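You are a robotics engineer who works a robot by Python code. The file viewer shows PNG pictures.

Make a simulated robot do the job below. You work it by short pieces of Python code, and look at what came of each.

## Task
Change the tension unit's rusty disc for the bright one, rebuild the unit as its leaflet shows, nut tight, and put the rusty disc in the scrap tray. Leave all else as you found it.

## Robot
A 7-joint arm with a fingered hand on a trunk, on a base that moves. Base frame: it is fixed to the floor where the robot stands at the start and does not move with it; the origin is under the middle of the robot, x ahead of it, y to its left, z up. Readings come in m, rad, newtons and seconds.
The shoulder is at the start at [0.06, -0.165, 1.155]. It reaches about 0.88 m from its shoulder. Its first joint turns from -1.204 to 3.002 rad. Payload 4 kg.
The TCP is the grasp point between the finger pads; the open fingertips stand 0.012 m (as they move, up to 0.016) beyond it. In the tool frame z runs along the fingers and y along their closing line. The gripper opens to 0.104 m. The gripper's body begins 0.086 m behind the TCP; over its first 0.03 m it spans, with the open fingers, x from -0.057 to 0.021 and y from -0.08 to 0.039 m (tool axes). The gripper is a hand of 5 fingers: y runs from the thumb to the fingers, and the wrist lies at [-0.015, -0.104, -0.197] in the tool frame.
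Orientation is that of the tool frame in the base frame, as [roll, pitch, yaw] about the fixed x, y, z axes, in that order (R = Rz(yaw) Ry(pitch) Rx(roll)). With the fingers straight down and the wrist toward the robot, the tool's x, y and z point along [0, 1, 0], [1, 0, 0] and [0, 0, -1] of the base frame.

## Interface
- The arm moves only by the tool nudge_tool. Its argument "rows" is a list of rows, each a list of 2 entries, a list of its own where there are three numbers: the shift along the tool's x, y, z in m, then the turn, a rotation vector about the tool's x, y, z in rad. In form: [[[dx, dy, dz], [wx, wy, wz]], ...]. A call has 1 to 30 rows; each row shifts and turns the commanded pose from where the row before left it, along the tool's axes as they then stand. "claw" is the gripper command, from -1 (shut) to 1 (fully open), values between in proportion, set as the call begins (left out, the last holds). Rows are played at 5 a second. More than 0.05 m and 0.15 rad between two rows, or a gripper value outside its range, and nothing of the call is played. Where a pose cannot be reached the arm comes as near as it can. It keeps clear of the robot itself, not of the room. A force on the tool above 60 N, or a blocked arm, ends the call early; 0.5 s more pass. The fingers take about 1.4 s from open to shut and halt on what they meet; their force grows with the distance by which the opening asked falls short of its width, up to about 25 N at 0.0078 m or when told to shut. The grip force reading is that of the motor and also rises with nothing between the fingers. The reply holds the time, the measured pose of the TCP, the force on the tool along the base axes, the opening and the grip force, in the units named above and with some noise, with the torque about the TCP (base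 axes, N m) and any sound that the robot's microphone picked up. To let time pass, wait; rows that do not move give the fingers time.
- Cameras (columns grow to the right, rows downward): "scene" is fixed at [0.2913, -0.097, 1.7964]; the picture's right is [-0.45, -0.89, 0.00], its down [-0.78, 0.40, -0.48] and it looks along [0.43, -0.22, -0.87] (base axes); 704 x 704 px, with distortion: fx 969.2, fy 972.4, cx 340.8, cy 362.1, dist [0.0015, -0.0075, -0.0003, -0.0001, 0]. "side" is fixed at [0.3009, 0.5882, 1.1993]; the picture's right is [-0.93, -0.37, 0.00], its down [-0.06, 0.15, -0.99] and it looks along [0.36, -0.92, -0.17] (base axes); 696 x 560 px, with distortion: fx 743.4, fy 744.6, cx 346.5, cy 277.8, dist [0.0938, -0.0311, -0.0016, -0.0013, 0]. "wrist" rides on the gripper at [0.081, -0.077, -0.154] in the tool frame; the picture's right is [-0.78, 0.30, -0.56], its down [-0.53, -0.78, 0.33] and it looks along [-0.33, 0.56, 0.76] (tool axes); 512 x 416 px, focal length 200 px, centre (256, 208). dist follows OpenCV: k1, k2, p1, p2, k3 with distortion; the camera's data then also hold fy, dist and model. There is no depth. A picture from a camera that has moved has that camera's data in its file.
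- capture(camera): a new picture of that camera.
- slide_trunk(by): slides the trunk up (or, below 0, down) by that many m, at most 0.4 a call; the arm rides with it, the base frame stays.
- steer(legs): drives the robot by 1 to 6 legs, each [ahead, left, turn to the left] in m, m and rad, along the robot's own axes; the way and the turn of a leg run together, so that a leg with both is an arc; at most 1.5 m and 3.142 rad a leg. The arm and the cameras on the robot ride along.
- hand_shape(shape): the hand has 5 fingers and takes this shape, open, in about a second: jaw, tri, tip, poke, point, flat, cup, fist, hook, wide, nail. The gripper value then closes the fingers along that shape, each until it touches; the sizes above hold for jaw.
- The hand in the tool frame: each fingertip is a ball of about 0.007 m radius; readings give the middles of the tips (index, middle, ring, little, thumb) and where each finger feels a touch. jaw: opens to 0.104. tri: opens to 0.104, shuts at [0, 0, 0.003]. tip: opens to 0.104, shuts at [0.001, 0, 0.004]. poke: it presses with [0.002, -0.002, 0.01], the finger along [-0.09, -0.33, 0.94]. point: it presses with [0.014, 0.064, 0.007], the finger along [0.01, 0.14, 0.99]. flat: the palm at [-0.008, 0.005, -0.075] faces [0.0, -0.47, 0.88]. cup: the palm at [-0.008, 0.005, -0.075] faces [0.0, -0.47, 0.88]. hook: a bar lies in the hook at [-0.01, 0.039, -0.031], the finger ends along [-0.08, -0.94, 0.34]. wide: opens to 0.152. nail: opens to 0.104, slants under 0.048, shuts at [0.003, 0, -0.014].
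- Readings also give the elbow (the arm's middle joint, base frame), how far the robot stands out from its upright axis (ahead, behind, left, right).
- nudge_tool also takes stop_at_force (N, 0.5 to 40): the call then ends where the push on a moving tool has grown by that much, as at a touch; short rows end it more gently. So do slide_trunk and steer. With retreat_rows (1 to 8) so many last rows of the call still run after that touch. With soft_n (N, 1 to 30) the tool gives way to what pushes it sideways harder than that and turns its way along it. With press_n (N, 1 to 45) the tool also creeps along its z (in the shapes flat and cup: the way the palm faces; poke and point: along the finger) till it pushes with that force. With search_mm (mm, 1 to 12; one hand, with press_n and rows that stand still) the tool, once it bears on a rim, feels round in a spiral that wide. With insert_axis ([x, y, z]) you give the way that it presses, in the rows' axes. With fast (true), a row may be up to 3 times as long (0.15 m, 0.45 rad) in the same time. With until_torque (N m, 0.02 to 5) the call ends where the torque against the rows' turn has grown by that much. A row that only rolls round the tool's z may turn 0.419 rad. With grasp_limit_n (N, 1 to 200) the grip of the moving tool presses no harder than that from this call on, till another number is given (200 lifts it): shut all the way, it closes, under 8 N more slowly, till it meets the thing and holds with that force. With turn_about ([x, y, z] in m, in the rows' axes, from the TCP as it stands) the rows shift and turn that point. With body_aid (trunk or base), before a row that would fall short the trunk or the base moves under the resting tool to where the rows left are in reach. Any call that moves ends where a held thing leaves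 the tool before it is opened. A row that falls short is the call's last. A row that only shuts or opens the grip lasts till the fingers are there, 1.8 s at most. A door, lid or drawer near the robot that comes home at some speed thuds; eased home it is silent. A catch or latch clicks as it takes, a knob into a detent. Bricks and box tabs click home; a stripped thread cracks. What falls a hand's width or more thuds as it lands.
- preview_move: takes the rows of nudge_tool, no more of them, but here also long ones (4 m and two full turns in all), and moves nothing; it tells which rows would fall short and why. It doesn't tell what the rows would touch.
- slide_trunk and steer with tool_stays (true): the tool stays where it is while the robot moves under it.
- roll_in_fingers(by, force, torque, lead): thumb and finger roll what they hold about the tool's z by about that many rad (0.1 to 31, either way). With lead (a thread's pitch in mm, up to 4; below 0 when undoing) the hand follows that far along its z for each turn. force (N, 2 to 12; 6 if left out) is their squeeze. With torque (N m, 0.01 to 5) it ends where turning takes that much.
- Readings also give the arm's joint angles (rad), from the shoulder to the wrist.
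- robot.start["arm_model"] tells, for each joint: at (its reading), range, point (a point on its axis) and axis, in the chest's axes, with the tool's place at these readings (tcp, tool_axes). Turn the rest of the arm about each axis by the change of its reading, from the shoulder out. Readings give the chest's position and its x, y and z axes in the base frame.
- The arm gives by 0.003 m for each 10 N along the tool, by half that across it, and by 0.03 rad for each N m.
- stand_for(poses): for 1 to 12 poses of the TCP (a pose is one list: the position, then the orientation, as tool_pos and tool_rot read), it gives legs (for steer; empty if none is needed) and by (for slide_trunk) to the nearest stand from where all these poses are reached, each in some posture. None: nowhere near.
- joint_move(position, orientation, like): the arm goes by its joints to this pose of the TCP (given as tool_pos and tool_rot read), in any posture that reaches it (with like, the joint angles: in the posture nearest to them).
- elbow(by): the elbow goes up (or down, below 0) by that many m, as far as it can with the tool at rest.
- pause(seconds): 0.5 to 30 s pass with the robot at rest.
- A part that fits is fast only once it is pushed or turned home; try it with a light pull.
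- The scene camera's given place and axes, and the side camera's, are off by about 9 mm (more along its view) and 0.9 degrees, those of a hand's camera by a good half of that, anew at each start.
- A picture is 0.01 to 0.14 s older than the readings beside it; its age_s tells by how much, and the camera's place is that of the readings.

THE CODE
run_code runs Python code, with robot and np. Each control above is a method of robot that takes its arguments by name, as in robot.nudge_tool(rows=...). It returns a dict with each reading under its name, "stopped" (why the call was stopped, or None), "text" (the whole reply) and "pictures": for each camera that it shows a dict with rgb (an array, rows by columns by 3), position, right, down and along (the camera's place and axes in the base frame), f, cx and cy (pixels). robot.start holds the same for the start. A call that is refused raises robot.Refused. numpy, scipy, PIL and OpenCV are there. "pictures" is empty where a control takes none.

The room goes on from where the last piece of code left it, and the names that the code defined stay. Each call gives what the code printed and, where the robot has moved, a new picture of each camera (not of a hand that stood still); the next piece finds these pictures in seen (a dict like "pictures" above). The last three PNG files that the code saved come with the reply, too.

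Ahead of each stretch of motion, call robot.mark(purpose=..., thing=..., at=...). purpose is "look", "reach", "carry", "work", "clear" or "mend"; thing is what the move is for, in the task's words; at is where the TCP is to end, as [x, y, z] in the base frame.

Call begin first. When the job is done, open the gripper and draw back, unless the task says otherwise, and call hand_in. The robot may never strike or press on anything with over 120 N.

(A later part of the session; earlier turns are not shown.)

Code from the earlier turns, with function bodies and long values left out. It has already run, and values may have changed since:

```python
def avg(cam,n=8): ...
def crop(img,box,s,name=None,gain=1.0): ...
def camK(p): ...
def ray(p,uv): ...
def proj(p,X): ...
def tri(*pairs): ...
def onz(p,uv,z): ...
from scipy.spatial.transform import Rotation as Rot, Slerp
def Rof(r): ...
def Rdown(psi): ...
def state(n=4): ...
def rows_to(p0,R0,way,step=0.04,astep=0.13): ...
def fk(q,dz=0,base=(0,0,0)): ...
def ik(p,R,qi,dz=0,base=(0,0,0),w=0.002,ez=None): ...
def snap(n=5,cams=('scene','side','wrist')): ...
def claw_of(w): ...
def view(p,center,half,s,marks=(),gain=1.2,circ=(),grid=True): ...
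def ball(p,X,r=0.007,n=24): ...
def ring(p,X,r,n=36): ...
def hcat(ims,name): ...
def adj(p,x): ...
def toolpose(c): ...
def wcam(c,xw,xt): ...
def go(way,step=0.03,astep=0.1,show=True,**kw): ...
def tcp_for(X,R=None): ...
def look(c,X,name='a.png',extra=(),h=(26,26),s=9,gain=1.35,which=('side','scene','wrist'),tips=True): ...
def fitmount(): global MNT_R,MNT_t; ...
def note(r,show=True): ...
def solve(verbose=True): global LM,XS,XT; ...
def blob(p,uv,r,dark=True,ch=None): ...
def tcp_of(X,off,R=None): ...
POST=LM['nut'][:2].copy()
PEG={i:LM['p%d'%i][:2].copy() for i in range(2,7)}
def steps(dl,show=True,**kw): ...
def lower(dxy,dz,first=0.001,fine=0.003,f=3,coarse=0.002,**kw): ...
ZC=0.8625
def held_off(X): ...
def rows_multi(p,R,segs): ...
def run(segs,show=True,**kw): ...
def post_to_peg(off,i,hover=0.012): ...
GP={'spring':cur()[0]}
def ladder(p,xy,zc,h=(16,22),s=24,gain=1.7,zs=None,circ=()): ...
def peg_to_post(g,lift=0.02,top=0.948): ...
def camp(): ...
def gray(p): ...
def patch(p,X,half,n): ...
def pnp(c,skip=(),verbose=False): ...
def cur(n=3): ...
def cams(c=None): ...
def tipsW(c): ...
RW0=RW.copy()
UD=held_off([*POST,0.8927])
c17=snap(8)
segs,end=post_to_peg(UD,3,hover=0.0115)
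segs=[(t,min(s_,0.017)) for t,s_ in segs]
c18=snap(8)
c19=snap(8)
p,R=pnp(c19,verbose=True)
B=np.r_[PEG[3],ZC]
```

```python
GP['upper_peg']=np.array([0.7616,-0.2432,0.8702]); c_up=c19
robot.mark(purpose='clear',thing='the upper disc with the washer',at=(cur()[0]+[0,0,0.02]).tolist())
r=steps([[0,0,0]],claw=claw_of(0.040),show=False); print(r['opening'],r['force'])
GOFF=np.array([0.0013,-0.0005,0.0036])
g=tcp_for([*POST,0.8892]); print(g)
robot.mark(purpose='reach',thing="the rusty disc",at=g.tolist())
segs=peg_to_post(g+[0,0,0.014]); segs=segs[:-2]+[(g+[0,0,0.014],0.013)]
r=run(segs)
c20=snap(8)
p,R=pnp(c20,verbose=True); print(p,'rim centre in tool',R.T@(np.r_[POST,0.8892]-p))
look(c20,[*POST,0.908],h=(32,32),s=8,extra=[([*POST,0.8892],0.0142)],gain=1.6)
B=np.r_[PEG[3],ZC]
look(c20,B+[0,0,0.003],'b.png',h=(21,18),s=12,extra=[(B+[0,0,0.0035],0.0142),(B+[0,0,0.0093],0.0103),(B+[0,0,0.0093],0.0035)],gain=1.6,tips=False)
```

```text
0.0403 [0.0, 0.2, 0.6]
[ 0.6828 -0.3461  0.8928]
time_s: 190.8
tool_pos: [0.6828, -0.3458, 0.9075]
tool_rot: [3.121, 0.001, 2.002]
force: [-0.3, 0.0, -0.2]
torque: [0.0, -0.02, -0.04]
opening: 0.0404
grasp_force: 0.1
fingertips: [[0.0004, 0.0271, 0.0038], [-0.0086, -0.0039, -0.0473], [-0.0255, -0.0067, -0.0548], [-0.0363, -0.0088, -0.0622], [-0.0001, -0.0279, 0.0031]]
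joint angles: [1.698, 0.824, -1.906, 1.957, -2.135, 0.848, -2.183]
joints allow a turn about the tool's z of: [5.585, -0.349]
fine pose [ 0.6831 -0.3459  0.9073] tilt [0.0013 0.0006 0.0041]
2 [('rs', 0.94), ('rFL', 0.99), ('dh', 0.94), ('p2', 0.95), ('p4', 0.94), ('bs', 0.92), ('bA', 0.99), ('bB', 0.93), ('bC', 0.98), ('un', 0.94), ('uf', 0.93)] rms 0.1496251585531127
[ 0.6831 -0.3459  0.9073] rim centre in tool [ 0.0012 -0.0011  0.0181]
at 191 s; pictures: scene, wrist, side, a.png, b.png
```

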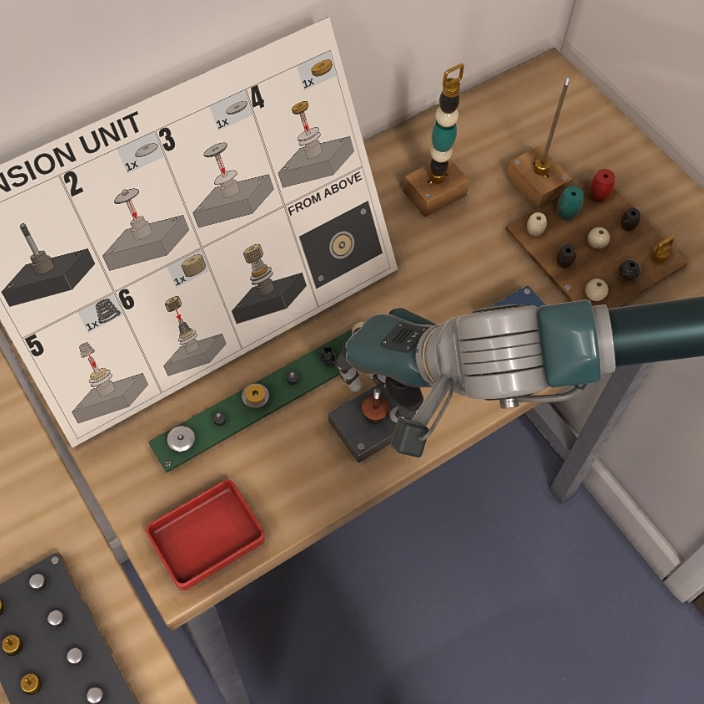

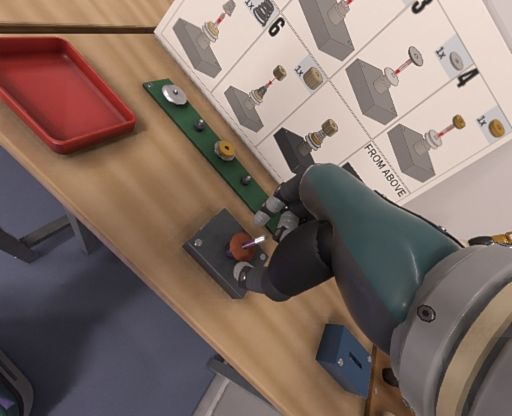

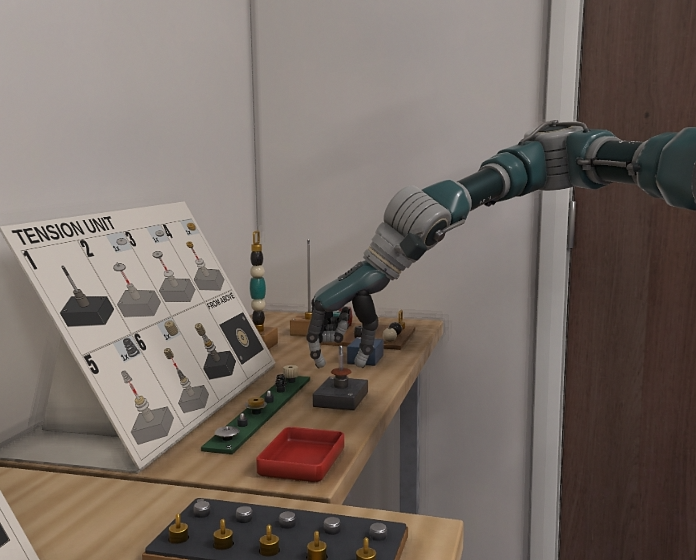

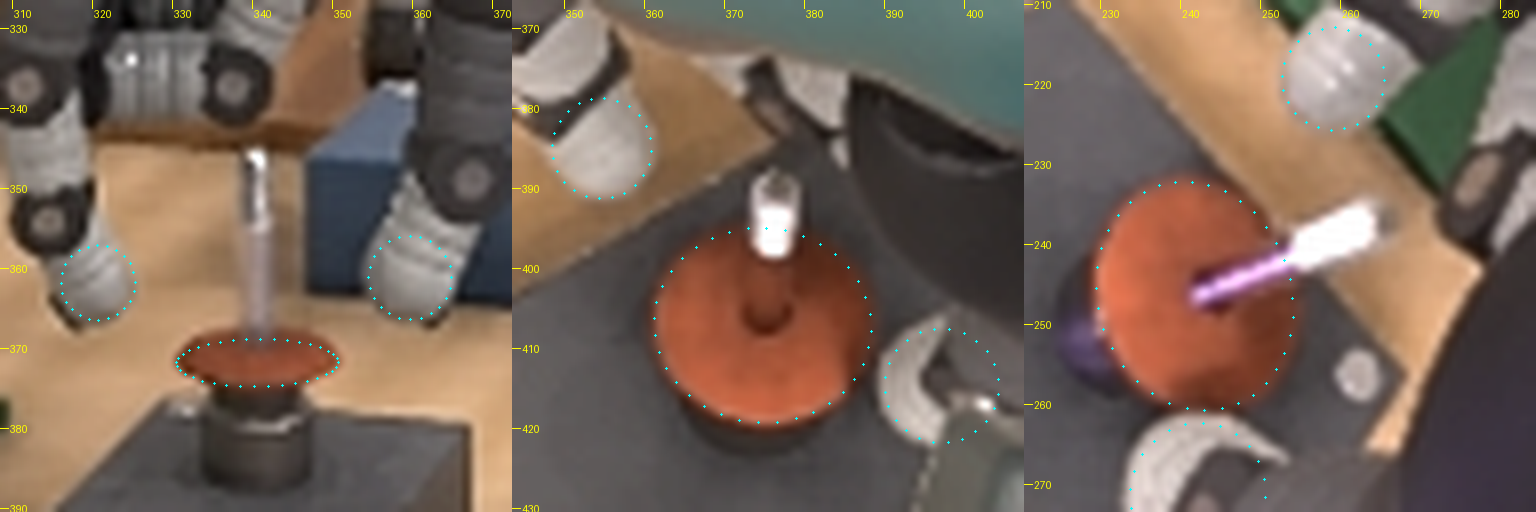

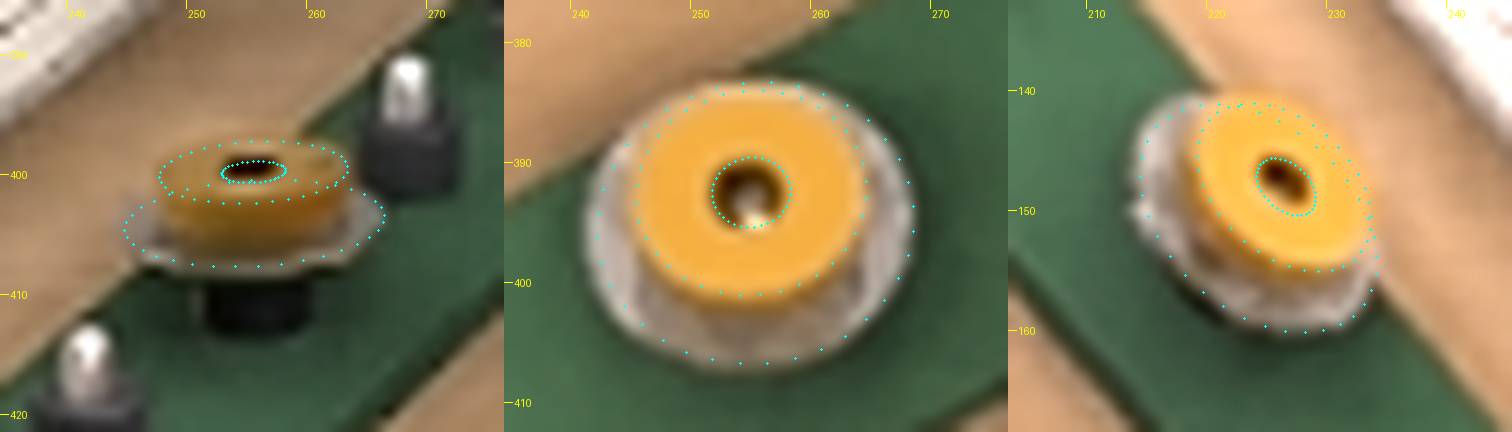

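```python
d=R@np.array([-0.0002,-0.0003,0])
r=lower(d[:2],0.0145,first=0.002,coarse=0.003,fine=0.002,f=4,claw=claw_of(0.035))
p,R=cur(); rc=R.T@(np.r_[POST,0.8892]-p); print(rc)
if abs(rc[2]-0.0035)<0.0009 and not r['stopped']:
    r=steps([[0,0,0]],claw=-1,grasp_limit_n=6)
c21=snap(8)
look(c21,[*POST,0.908],h=(32,32),s=8,extra=[([*POST,0.8892],0.0142)],gain=1.6)
p,R=cur(); print('rim centre in tool',R.T@(np.r_[POST,0.8892]-p), 'tips z',tipsW(c21)[[0,4],2])
```

```text
time_s: 192.8
tool_pos: [0.6831, -0.3461, 0.8929]
tool_rot: [3.121, -0.001, 2.002]
force: [1.0, 0.0, 0.4]
mean force: [0.5, -0.2, 0.08]
torque: [0.01, 0.0, 0.0]
opening: 0.0349
grasp_force: 0.1
fingertips: [[0.0, 0.023, 0.0042], [-0.0083, -0.0043, -0.047], [-0.0255, -0.0067, -0.0548], [-0.0361, -0.0078, -0.0618], [0.0005, -0.0241, 0.0031]]
joint angles: [1.665, 0.82, -1.911, 1.946, -2.175, 0.833, -2.166]
joints allow a turn about the tool's z of: [5.585, -0.349]
fine pose [ 0.683  -0.3465  0.8925] tilt [0.0026 0.0008 0.0041]
[ 0.0017 -0.0005  0.0033]
time_s: 194.1
tool_pos: [0.6829, -0.3462, 0.8926]
tool_rot: [3.121, -0.001, 2.002]
force: [-1.8, -1.3, -0.9]
mean force: [-0.18, -0.13, 0.03]
torque: [-0.01, 0.01, 0.02]
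opening: 0.0224
grasp_force: 6.2
fingertips: [[0.001, 0.0142, 0.0036], [-0.0079, -0.0044, -0.052], [-0.0253, -0.0067, -0.0602], [-0.0362, -0.0079, -0.0661], [-0.0005, -0.0188, 0.0034]]
touch: [[0.0014, 0.0125, -0.0033], -, -, -, [0.001, -0.0133, 0.0008]]
joint angles: [1.663, 0.82, -1.911, 1.946, -2.176, 0.833, -2.166]
joints allow a turn about the tool's z of: [5.585, -0.349]
fine pose [ 0.6829 -0.3466  0.8919] tilt [0.0025 0.002  0.0037]
rim centre in tool [ 0.0018 -0.0003  0.0027] tips z [0.8885 0.8881]
at 194 s; pictures: scene, wrist, side, a.png
```

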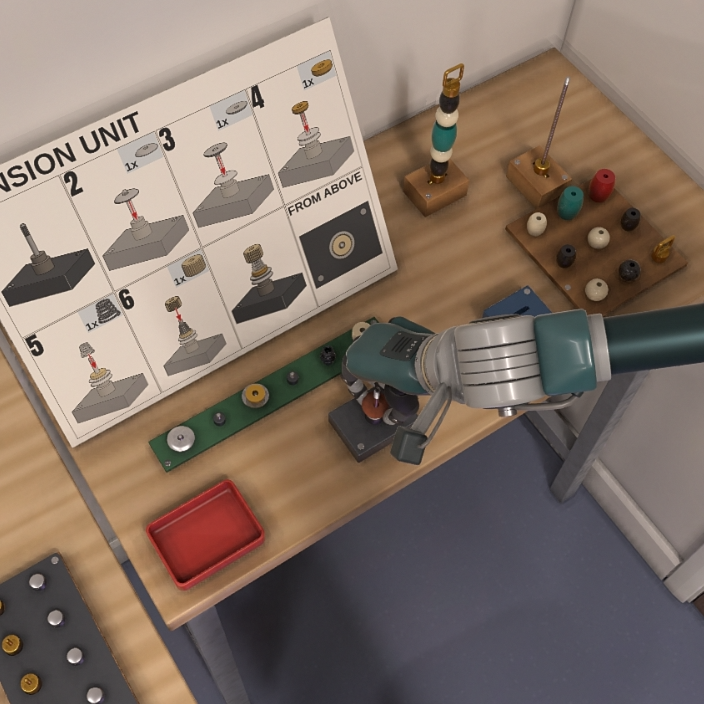

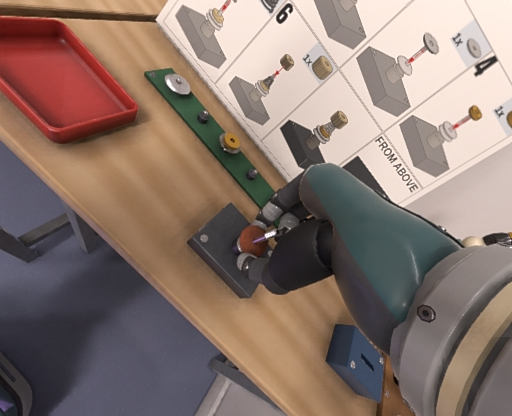

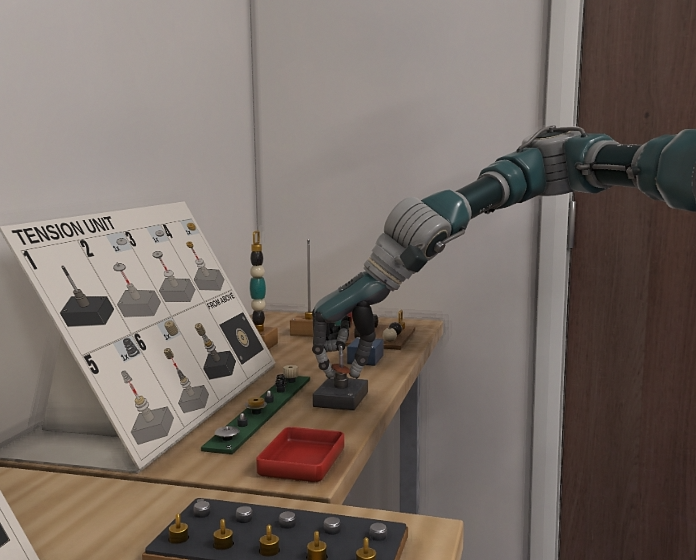

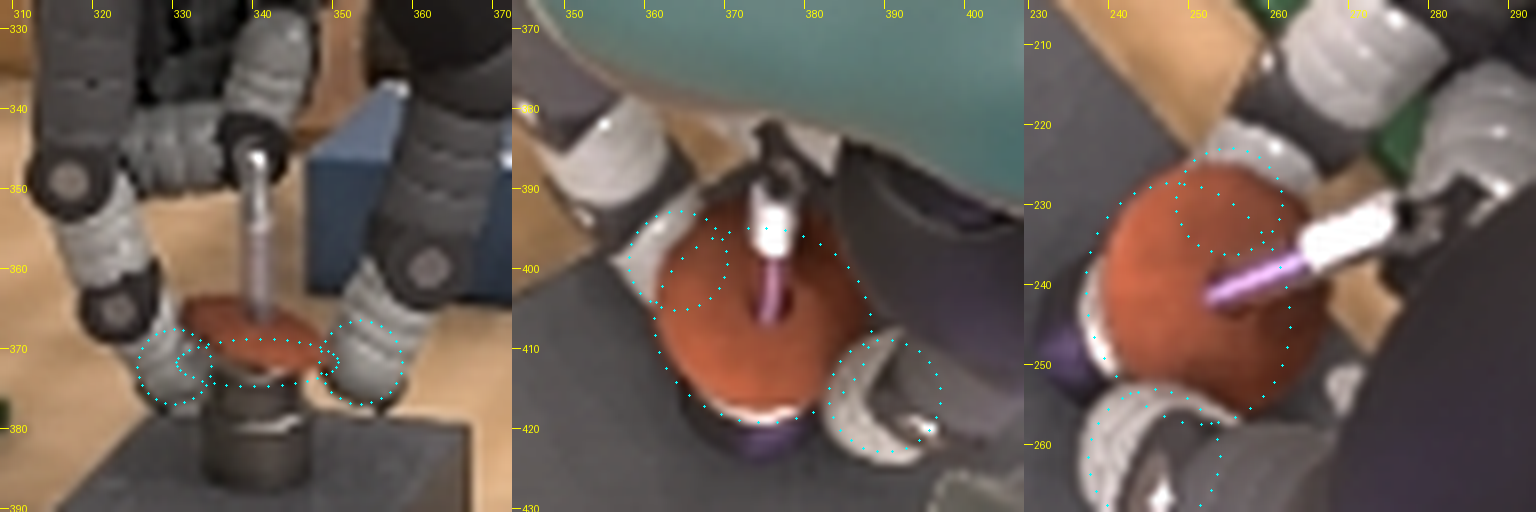

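```python
robot.mark(purpose='mend',thing="the rusty disc",at=(g+[0,0,0.0008]).tolist())
r=steps([[0,0,0.0008]],claw=claw_of(0.034))
c22=snap(8)
look(c22,[*POST,0.895],h=(26,22),s=9.5,extra=[([*POST,0.8892],0.0142)],gain=1.6)
p,R=cur(); print('rim centre in tool',R.T@(np.r_[POST,0.8892]-p), 'tips z',tipsW(c22)[[0,4],2])
```

```text
time_s: 195.6
tool_pos: [0.6831, -0.347, 0.8936]
tool_rot: [3.121, 0.001, 2.002]
force: [0.1, -0.9, 0.3]
torque: [0.01, 0.0, 0.01]
opening: 0.0336
grasp_force: 0.0
fingertips: [[-0.0001, 0.0244, 0.0044], [-0.0087, -0.0043, -0.0469], [-0.0252, -0.007, -0.0555], [-0.0361, -0.0078, -0.0618], [-0.0007, -0.0237, 0.0033]]
joint angles: [1.667, 0.824, -1.911, 1.948, -2.171, 0.833, -2.169]
joints allow a turn about the tool's z of: [5.585, -0.349]
fine pose [ 0.683  -0.347   0.8936] tilt [0.0011 0.0012 0.0037]
rim centre in tool [ 0.0022 -0.0003  0.0044] tips z [0.8897 0.8898]
at 196 s; pictures: scene, wrist, side, a.png
```

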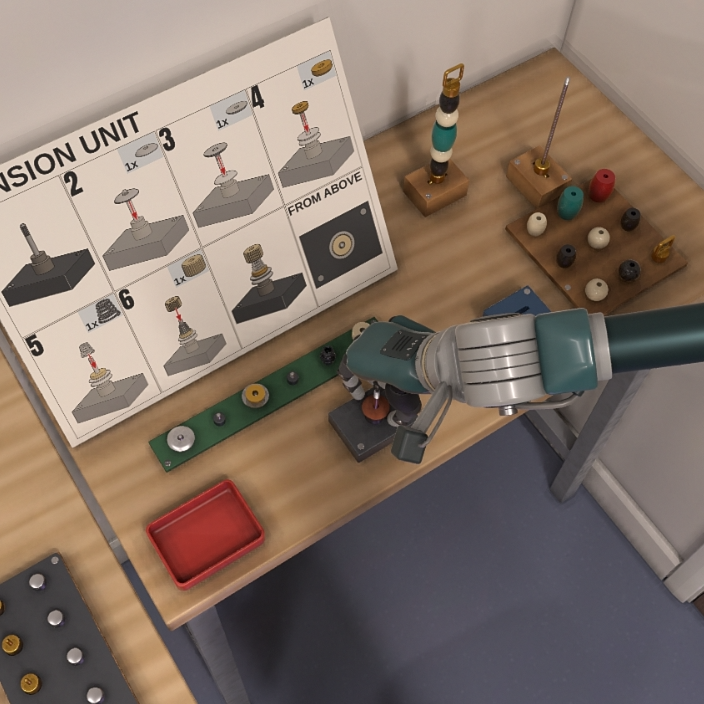

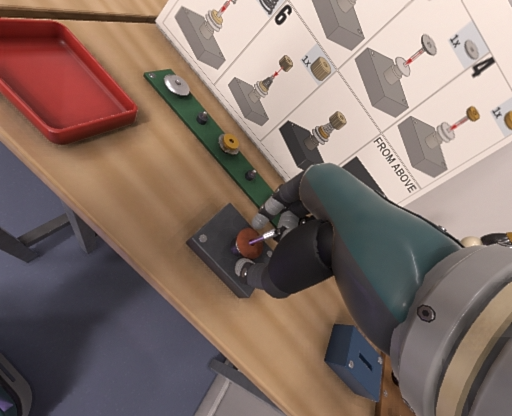

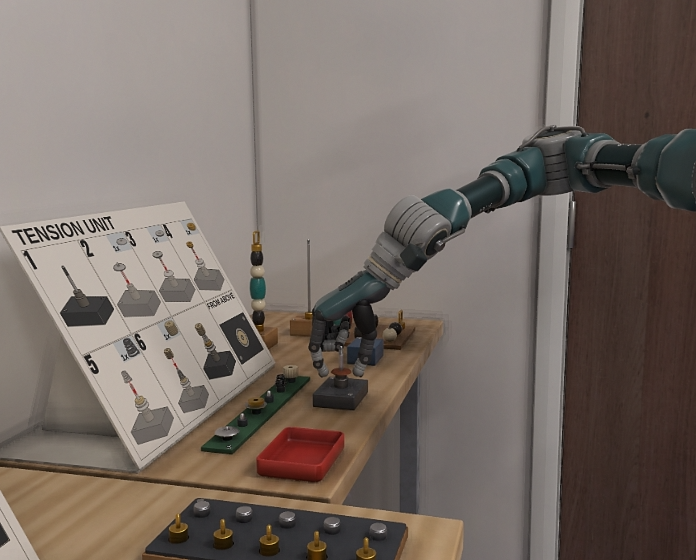

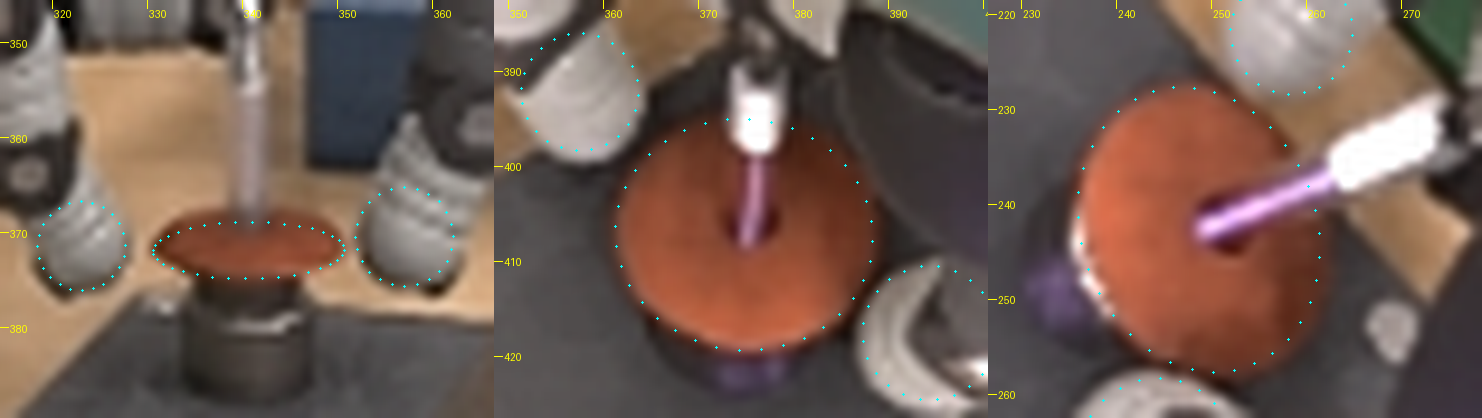

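```python
d=R@np.array([0.0008,0,0])
r=steps([[d[0],d[1],0],[0,0,0],[0,0,0],[0,0,0],[0,0,0]],claw=-1,grasp_limit_n=5)
c23=snap(8)
look(c23,[*POST,0.895],h=(26,22),s=9.5,extra=[([*POST,0.8892],0.0142)],gain=1.6)
p,R=cur(); print('rim centre in tool',R.T@(np.r_[POST,0.8892]-p), 'tips z',tipsW(c23)[[0,4],2])
```

```text
time_s: 197.3
tool_pos: [0.6821, -0.346, 0.8943]
tool_rot: [3.121, -0.001, 2.002]
force: [-0.8, -0.8, 0.1]
mean force: [-0.7, -0.93, 0.06]
torque: [-0.03, 0.03, 0.03]
opening: 0.0229
grasp_force: 5.1
fingertips: [[-0.0002, 0.0148, 0.0031], [-0.0088, -0.0028, -0.0557], [-0.0247, -0.0056, -0.0629], [-0.0363, -0.0075, -0.0691], [0.0005, -0.0192, 0.002]]
touch: [[0.0011, 0.013, -0.0055], -, -, -, [-0.0003, -0.0126, 0.0024]]
joint angles: [1.665, 0.82, -1.911, 1.95, -2.175, 0.836, -2.164]
joints allow a turn about the tool's z of: [5.585, -0.349]
fine pose [ 0.6824 -0.346   0.8926] tilt [0.0019 0.0017 0.0038]
rim centre in tool [ 0.001  -0.0001  0.0034] tips z [0.8898 0.8902]
at 197 s; pictures: scene, wrist, side, a.png
```

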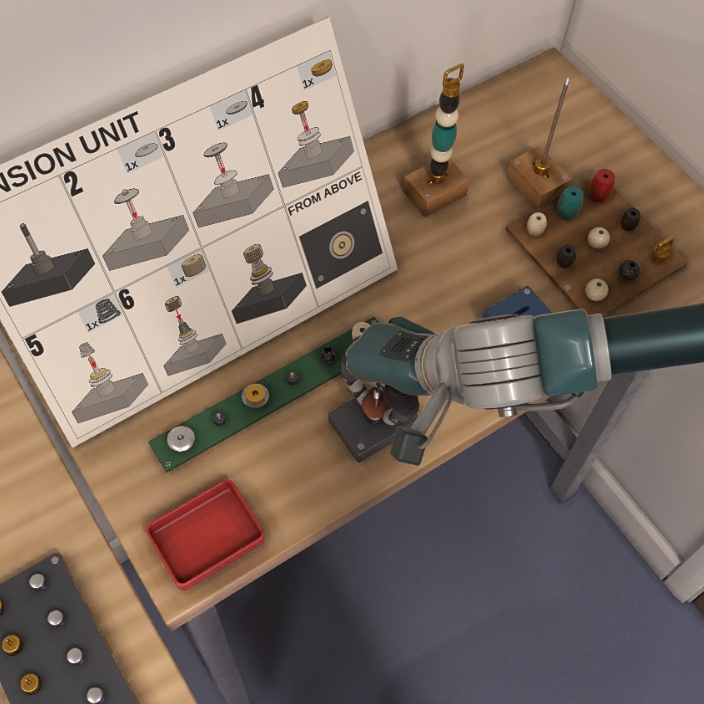

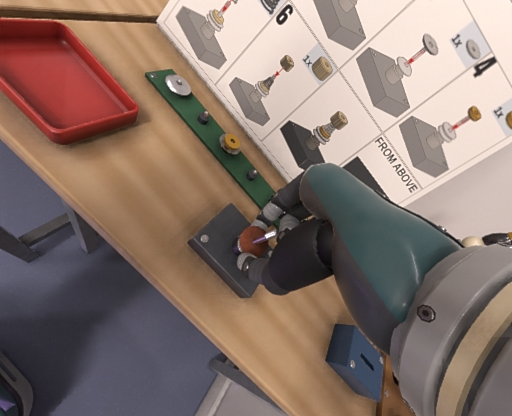

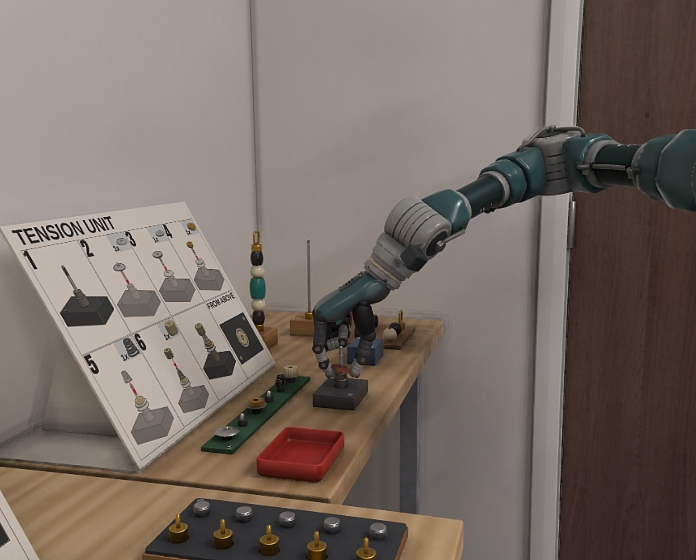

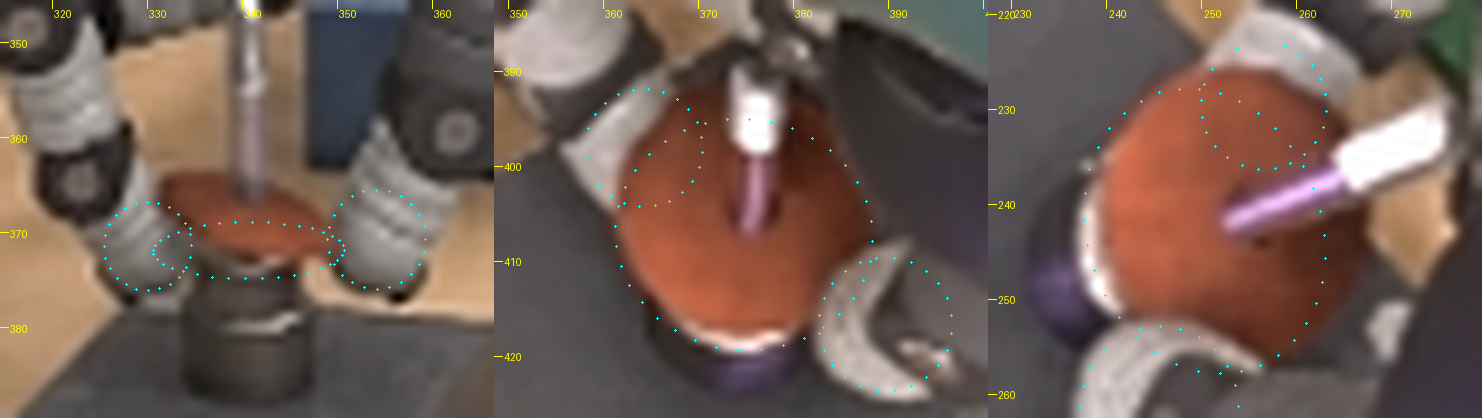

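```python
RW=RW0@Rot.from_rotvec([-0.036,0,0]).as_matrix()
p,R=cur()
d=np.array([0.0,-0.0011,-0.0002])
r=note(robot.nudge_tool(rows=[[[0,0,0],[0,0,0]],[[0,0,0],[0,0,0]],[d.tolist(),[-0.014,0,0]]],claw=claw_of(0.036)),False)
r=steps([[0,0,0]],claw=claw_of(0.0315))
c24=snap(12)
look(c24,[*POST,0.891],h=(20,14),s=25,extra=[([*POST,0.8892],0.0142)],gain=1.6,which=('side',))
look(c24,[*POST,0.891],'b.png',h=(24,24),s=14,extra=[([*POST,0.8892],0.0142)],gain=1.6,which=('scene','wrist'))
p,R=cur(); print('rim centre in tool',R.T@(np.r_[POST,0.8892]-p), 'tips z',tipsW(c24)[[0,4],2])
```

```text
time_s: 200.3
tool_pos: [0.6807, -0.346, 0.8942]
tool_rot: [3.108, 0.0, 2.005]
force: [-0.7, 0.1, 1.0]
mean force: [0.24, -0.55, 0.15]
torque: [0.04, 0.04, 0.0]
opening: 0.0293
grasp_force: 1.5
fingertips: [[-0.0004, 0.0194, 0.0035], [-0.0092, -0.0036, -0.0533], [-0.025, -0.0067, -0.0615], [-0.0378, -0.0074, -0.0668], [0.0004, -0.0203, 0.0033]]
touch: [[0.0004, 0.0151, 0.003], [-0.0015, 0.0015, -0.0336], -, -, [0.0, -0.0131, 0.0026]]
joint angles: [1.66, 0.829, -1.908, 1.96, -2.197, 0.829, -2.152]
joints allow a turn about the tool's z of: [5.585, -0.349]
fine pose [ 0.6816 -0.3462  0.8931] tilt [0.004  0.0026 0.0043]
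rim centre in tool [0.0009 0.0006 0.0039] tips z [0.8902 0.8892]
at 200 s; pictures: scene, wrist, side, a.png, b.png
```

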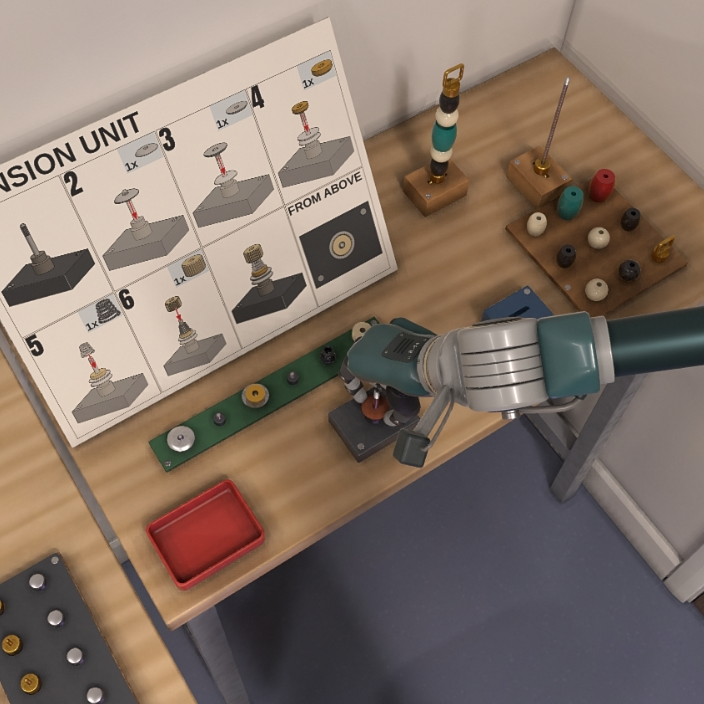

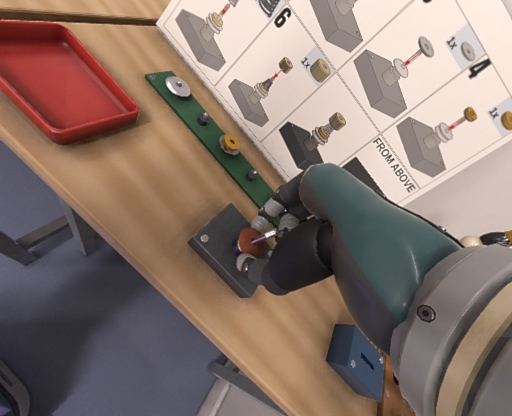

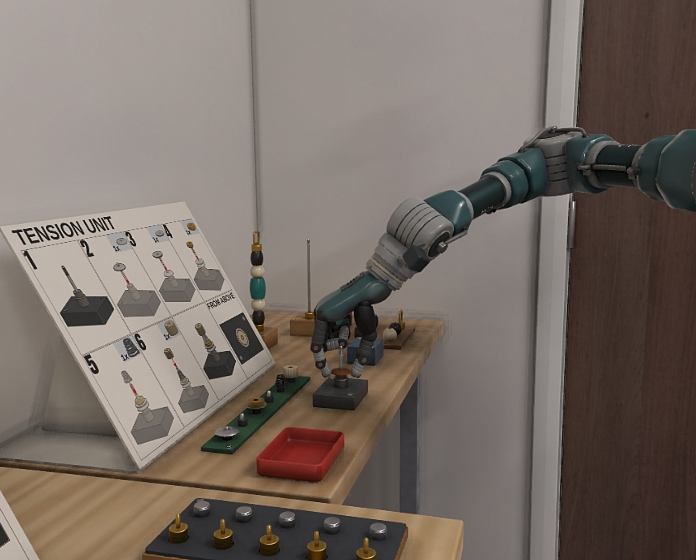

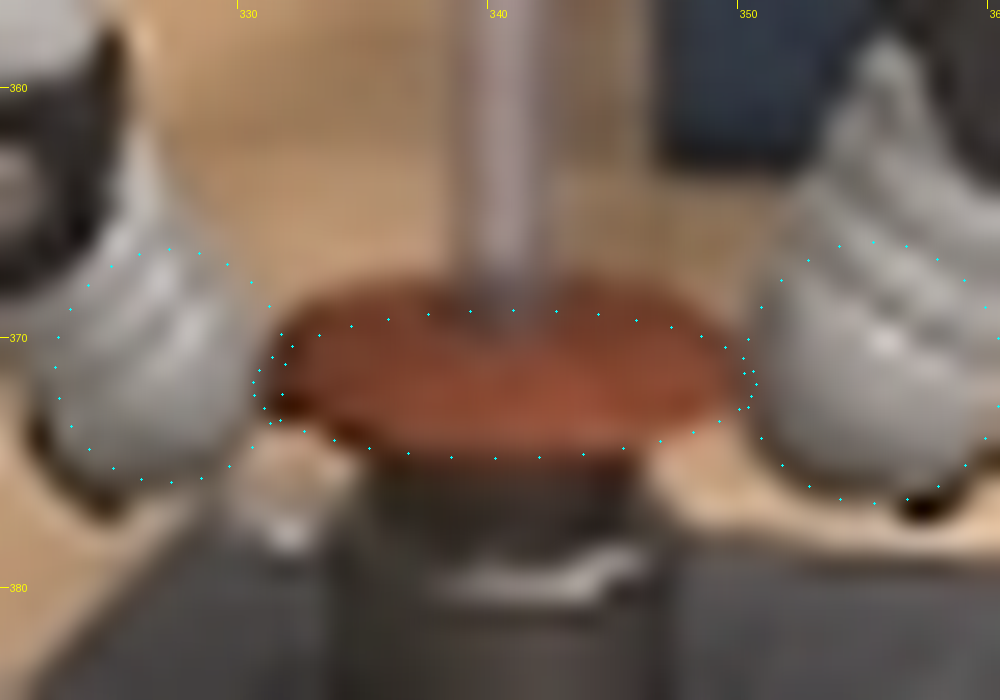

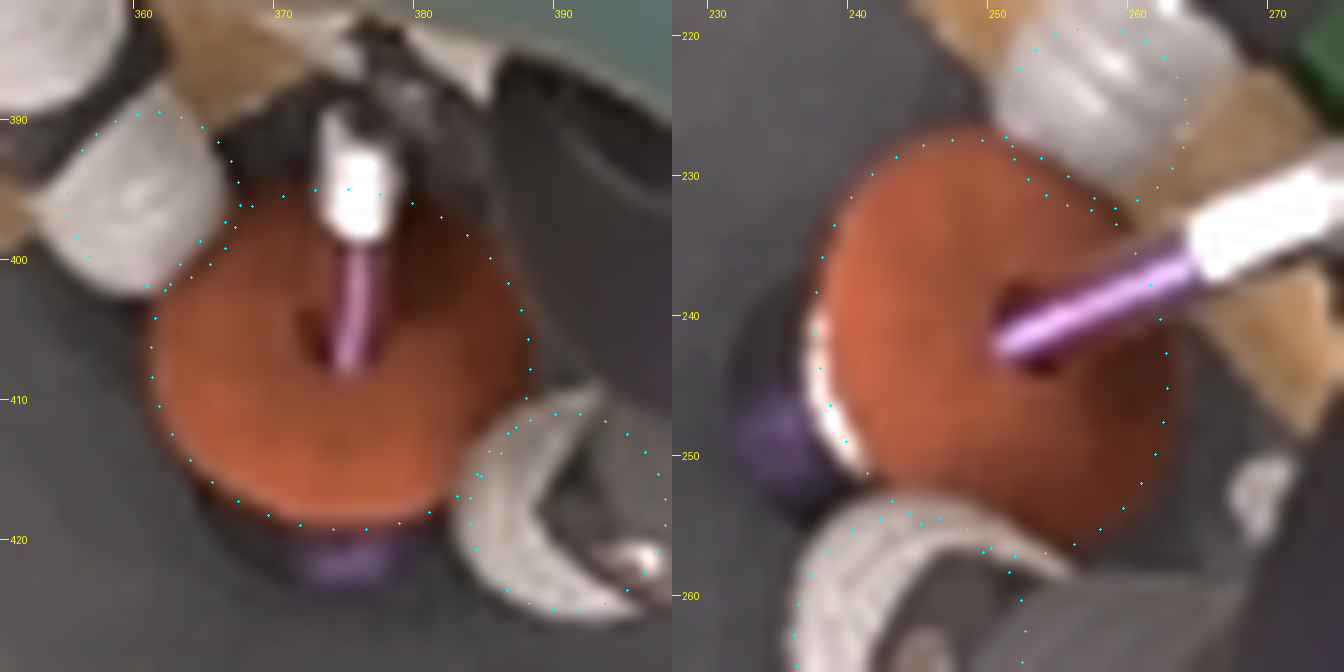

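```python
r=steps([[0,0,0]],claw=-1,grasp_limit_n=4)
c25=snap(8)
look(c25,[*POST,0.895],h=(26,22),s=9.5,extra=[([*POST,0.8892],0.0142)],gain=1.6)
p,R=cur(); print('rim centre in tool',R.T@(np.r_[POST,0.8892]-p), 'tips z',tipsW(c25)[[0,4],2])
```

```text
time_s: 200.9
tool_pos: [0.6806, -0.346, 0.8943]
tool_rot: [3.108, 0.0, 2.005]
force: [-0.1, -0.1, 1.4]
mean force: [0.2, -0.7, 1.12]
torque: [0.02, 0.02, 0.01]
opening: 0.0271
grasp_force: 3.2
fingertips: [[-0.0001, 0.0201, 0.0038], [-0.0081, -0.0045, -0.0529], [-0.0246, -0.0057, -0.0602], [-0.0373, -0.0088, -0.0657], [0.0004, -0.0203, 0.0033]]
touch: [[0.0002, 0.0141, 0.004], [-0.0016, 0.0015, -0.0334], -, -, [0.0, -0.0131, 0.003]]
joint angles: [1.66, 0.829, -1.908, 1.96, -2.197, 0.829, -2.152]
joints allow a turn about the tool's z of: [5.585, -0.349]
fine pose [ 0.6816 -0.3462  0.8932] tilt [0.0028 0.0018 0.0038]
rim centre in tool [0.0009 0.0006 0.004 ] tips z [0.8901 0.8892]
at 201 s; pictures: scene, wrist, side, a.png
```

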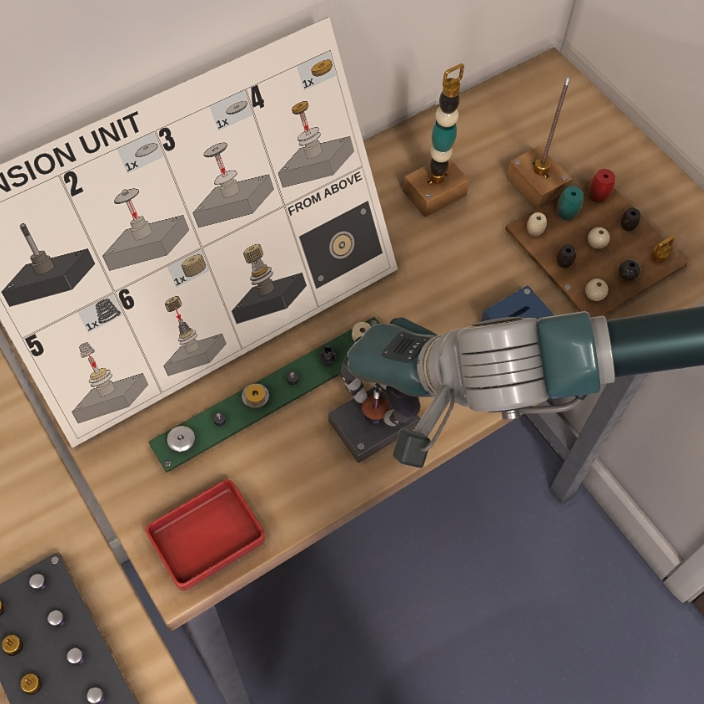

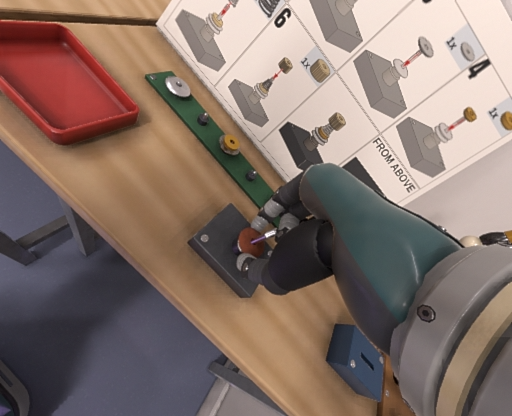

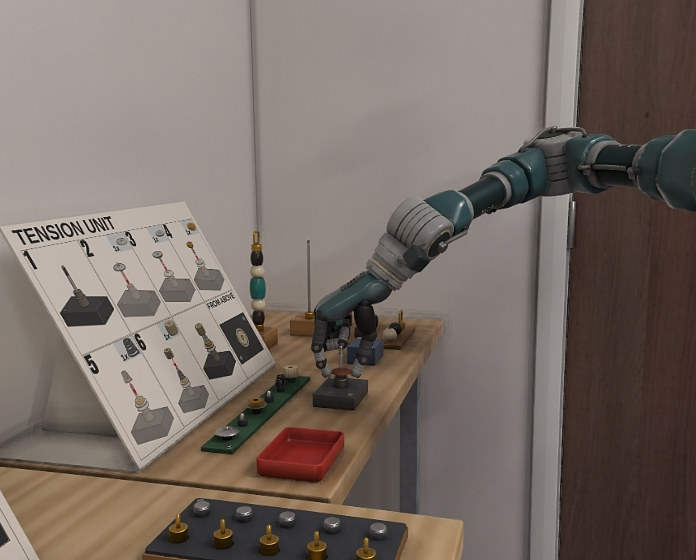

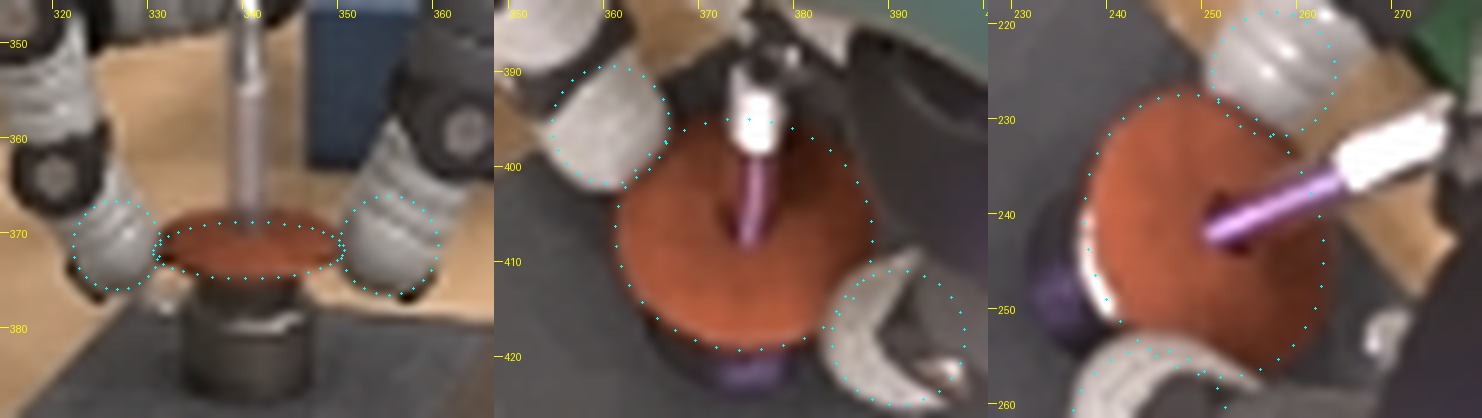

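```python
RD=held_off([*POST,0.8885]); print(RD); GP['lower']=cur()[0]
robot.mark(purpose='carry',thing="the rusty disc, off the post to a peg of the rack",at=tcp_of([*PEG[2],ZC],RD).tolist())
r=steps([[0,0,0.003]]+[[0,0,0.0055]]*5,grasp_limit_n=4.5)
c26=snap(8)
p,R=cur(); B=p+R@RD
look(c26,B+[0,0,0.001],h=(22,22),s=11,extra=[(B+[0,0,0.0007],0.0142)],gain=1.6,tips=False)
```

```text
[0.0009 0.0006 0.0047]
time_s: 202.6
tool_pos: [0.6801, -0.3459, 0.9248]
tool_rot: [3.108, 0.0, 2.005]
force: [-0.6, 0.5, -0.1]
torque: [-0.03, 0.0, -0.02]
opening: 0.0272
grasp_force: 2.9
fingertips: [[-0.0001, 0.0201, 0.0038], [-0.0081, -0.0045, -0.0529], [-0.0246, -0.0057, -0.0602], [-0.0373, -0.0088, -0.0657], [0.0004, -0.0203, 0.0033]]
touch: [[-0.0001, 0.0143, 0.0045], -, -, -, [-0.0001, -0.0125, 0.0026]]
joint angles: [1.719, 0.841, -1.883, 1.976, -2.112, 0.867, -2.196]
joints allow a turn about the tool's z of: [5.585, -0.349]
fine pose [ 0.6814 -0.346   0.924 ] tilt [0.0032 0.0014 0.0051]
at 203 s; pictures: scene, wrist, side, a.png
```

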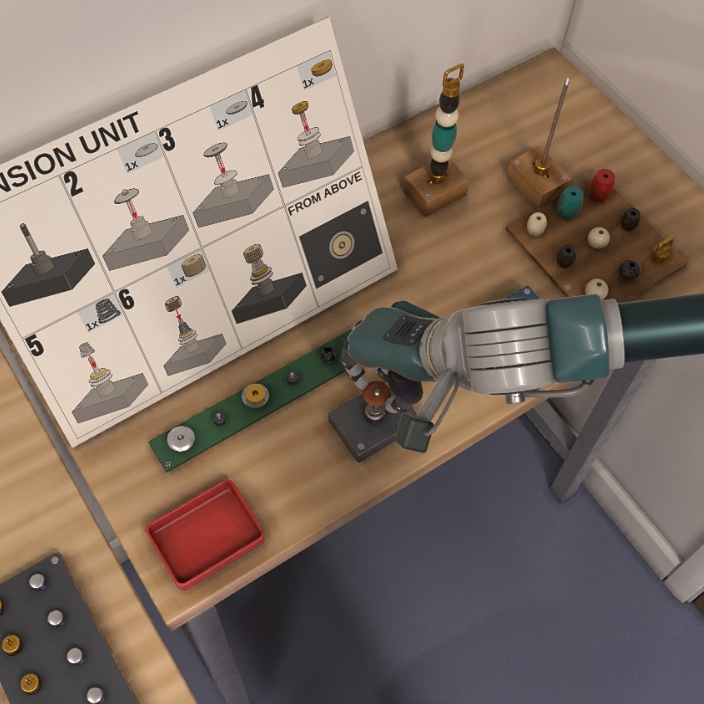

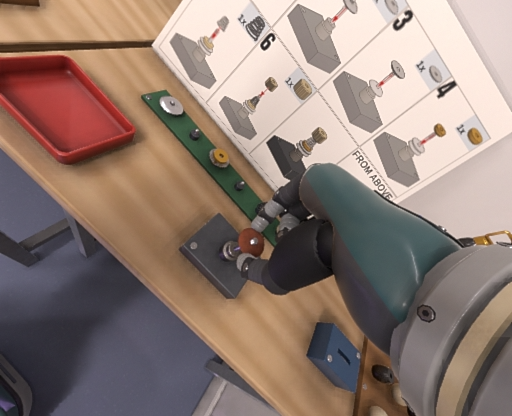

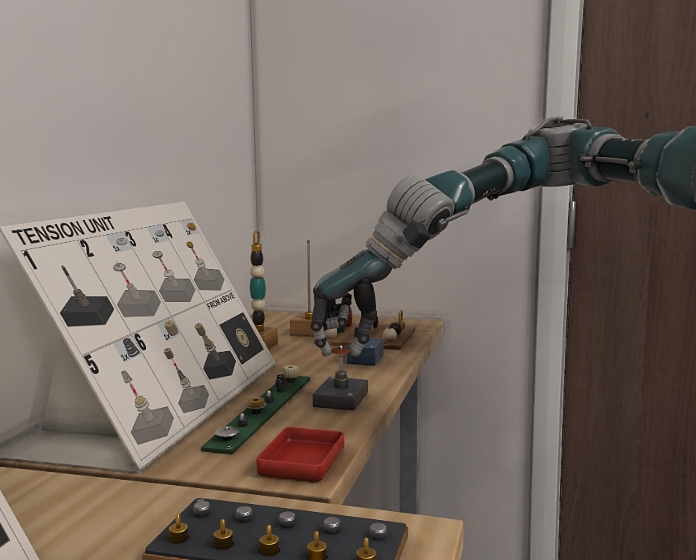

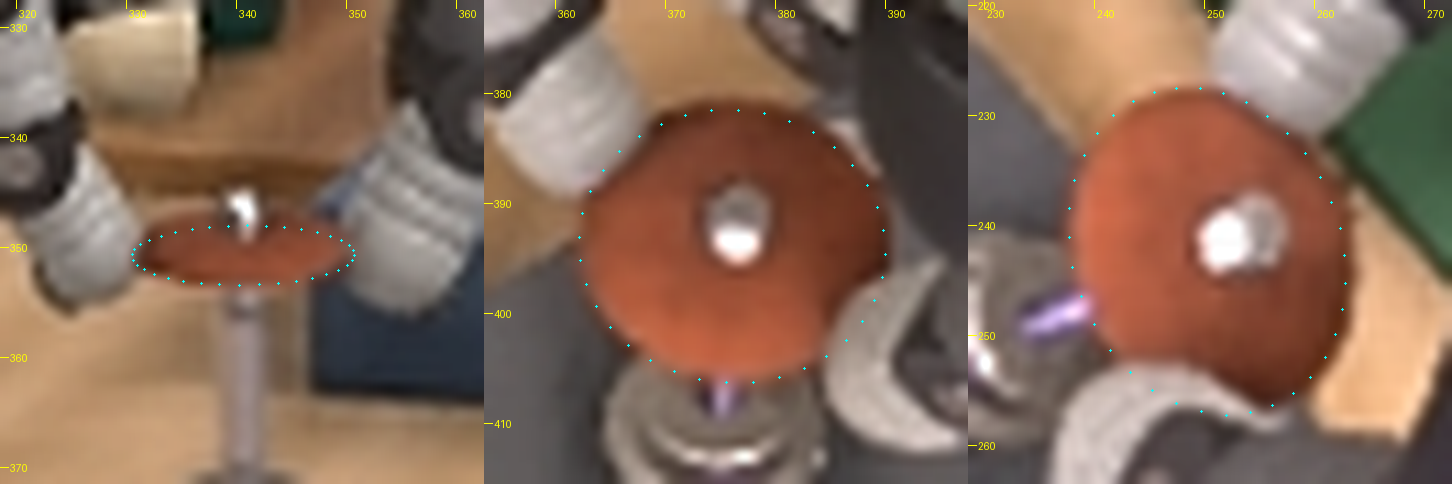

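```python
segs,end=post_to_peg(RD,2,hover=0.0115)
r=run(segs)
c27=snap(8)
p,R=pnp(c27,verbose=True); B=p+R@RD; print('bottom',B,'peg',PEG[2])
look(c27,B+[0,0,-0.002],h=(21,22),s=12,extra=[(B+[0,0,0.0007],0.0142),(B+[0,0,0.0042],0.0035),(np.r_[PEG[2],ZC],0.006)],gain=1.6,tips=False)
```

```text
time_s: 205.7
tool_pos: [0.756, -0.1993, 0.8809]
tool_rot: [3.105, 0.004, 2.006]
force: [-0.9, 0.4, 0.1]
torque: [0.01, 0.04, -0.01]
opening: 0.0249
grasp_force: 3.3
fingertips: [[0.0013, 0.0194, 0.0049], [-0.0079, -0.0048, -0.054], [-0.0246, -0.0057, -0.0602], [-0.0373, -0.0088, -0.0657], [0.0004, -0.0187, 0.0029]]
touch: [[-0.0002, 0.0141, 0.0051], -, -, -, [0.0005, -0.0129, 0.0023]]
joint angles: [1.576, 0.347, -1.836, 1.513, -2.15, 0.86, -2.119]
joints allow a turn about the tool's z of: [2.094, -0.349]
fine pose [ 0.7565 -0.1985  0.8803] tilt [ 0.0004 -0.0042  0.0012]
2 [('rs', 0.91), ('rFL', 0.98)] rms 0.2808052508662034
bottom [ 0.7568 -0.1974  0.8756] peg [ 0.7568 -0.1968]
at 206 s; pictures: scene, wrist, side, a.png
```

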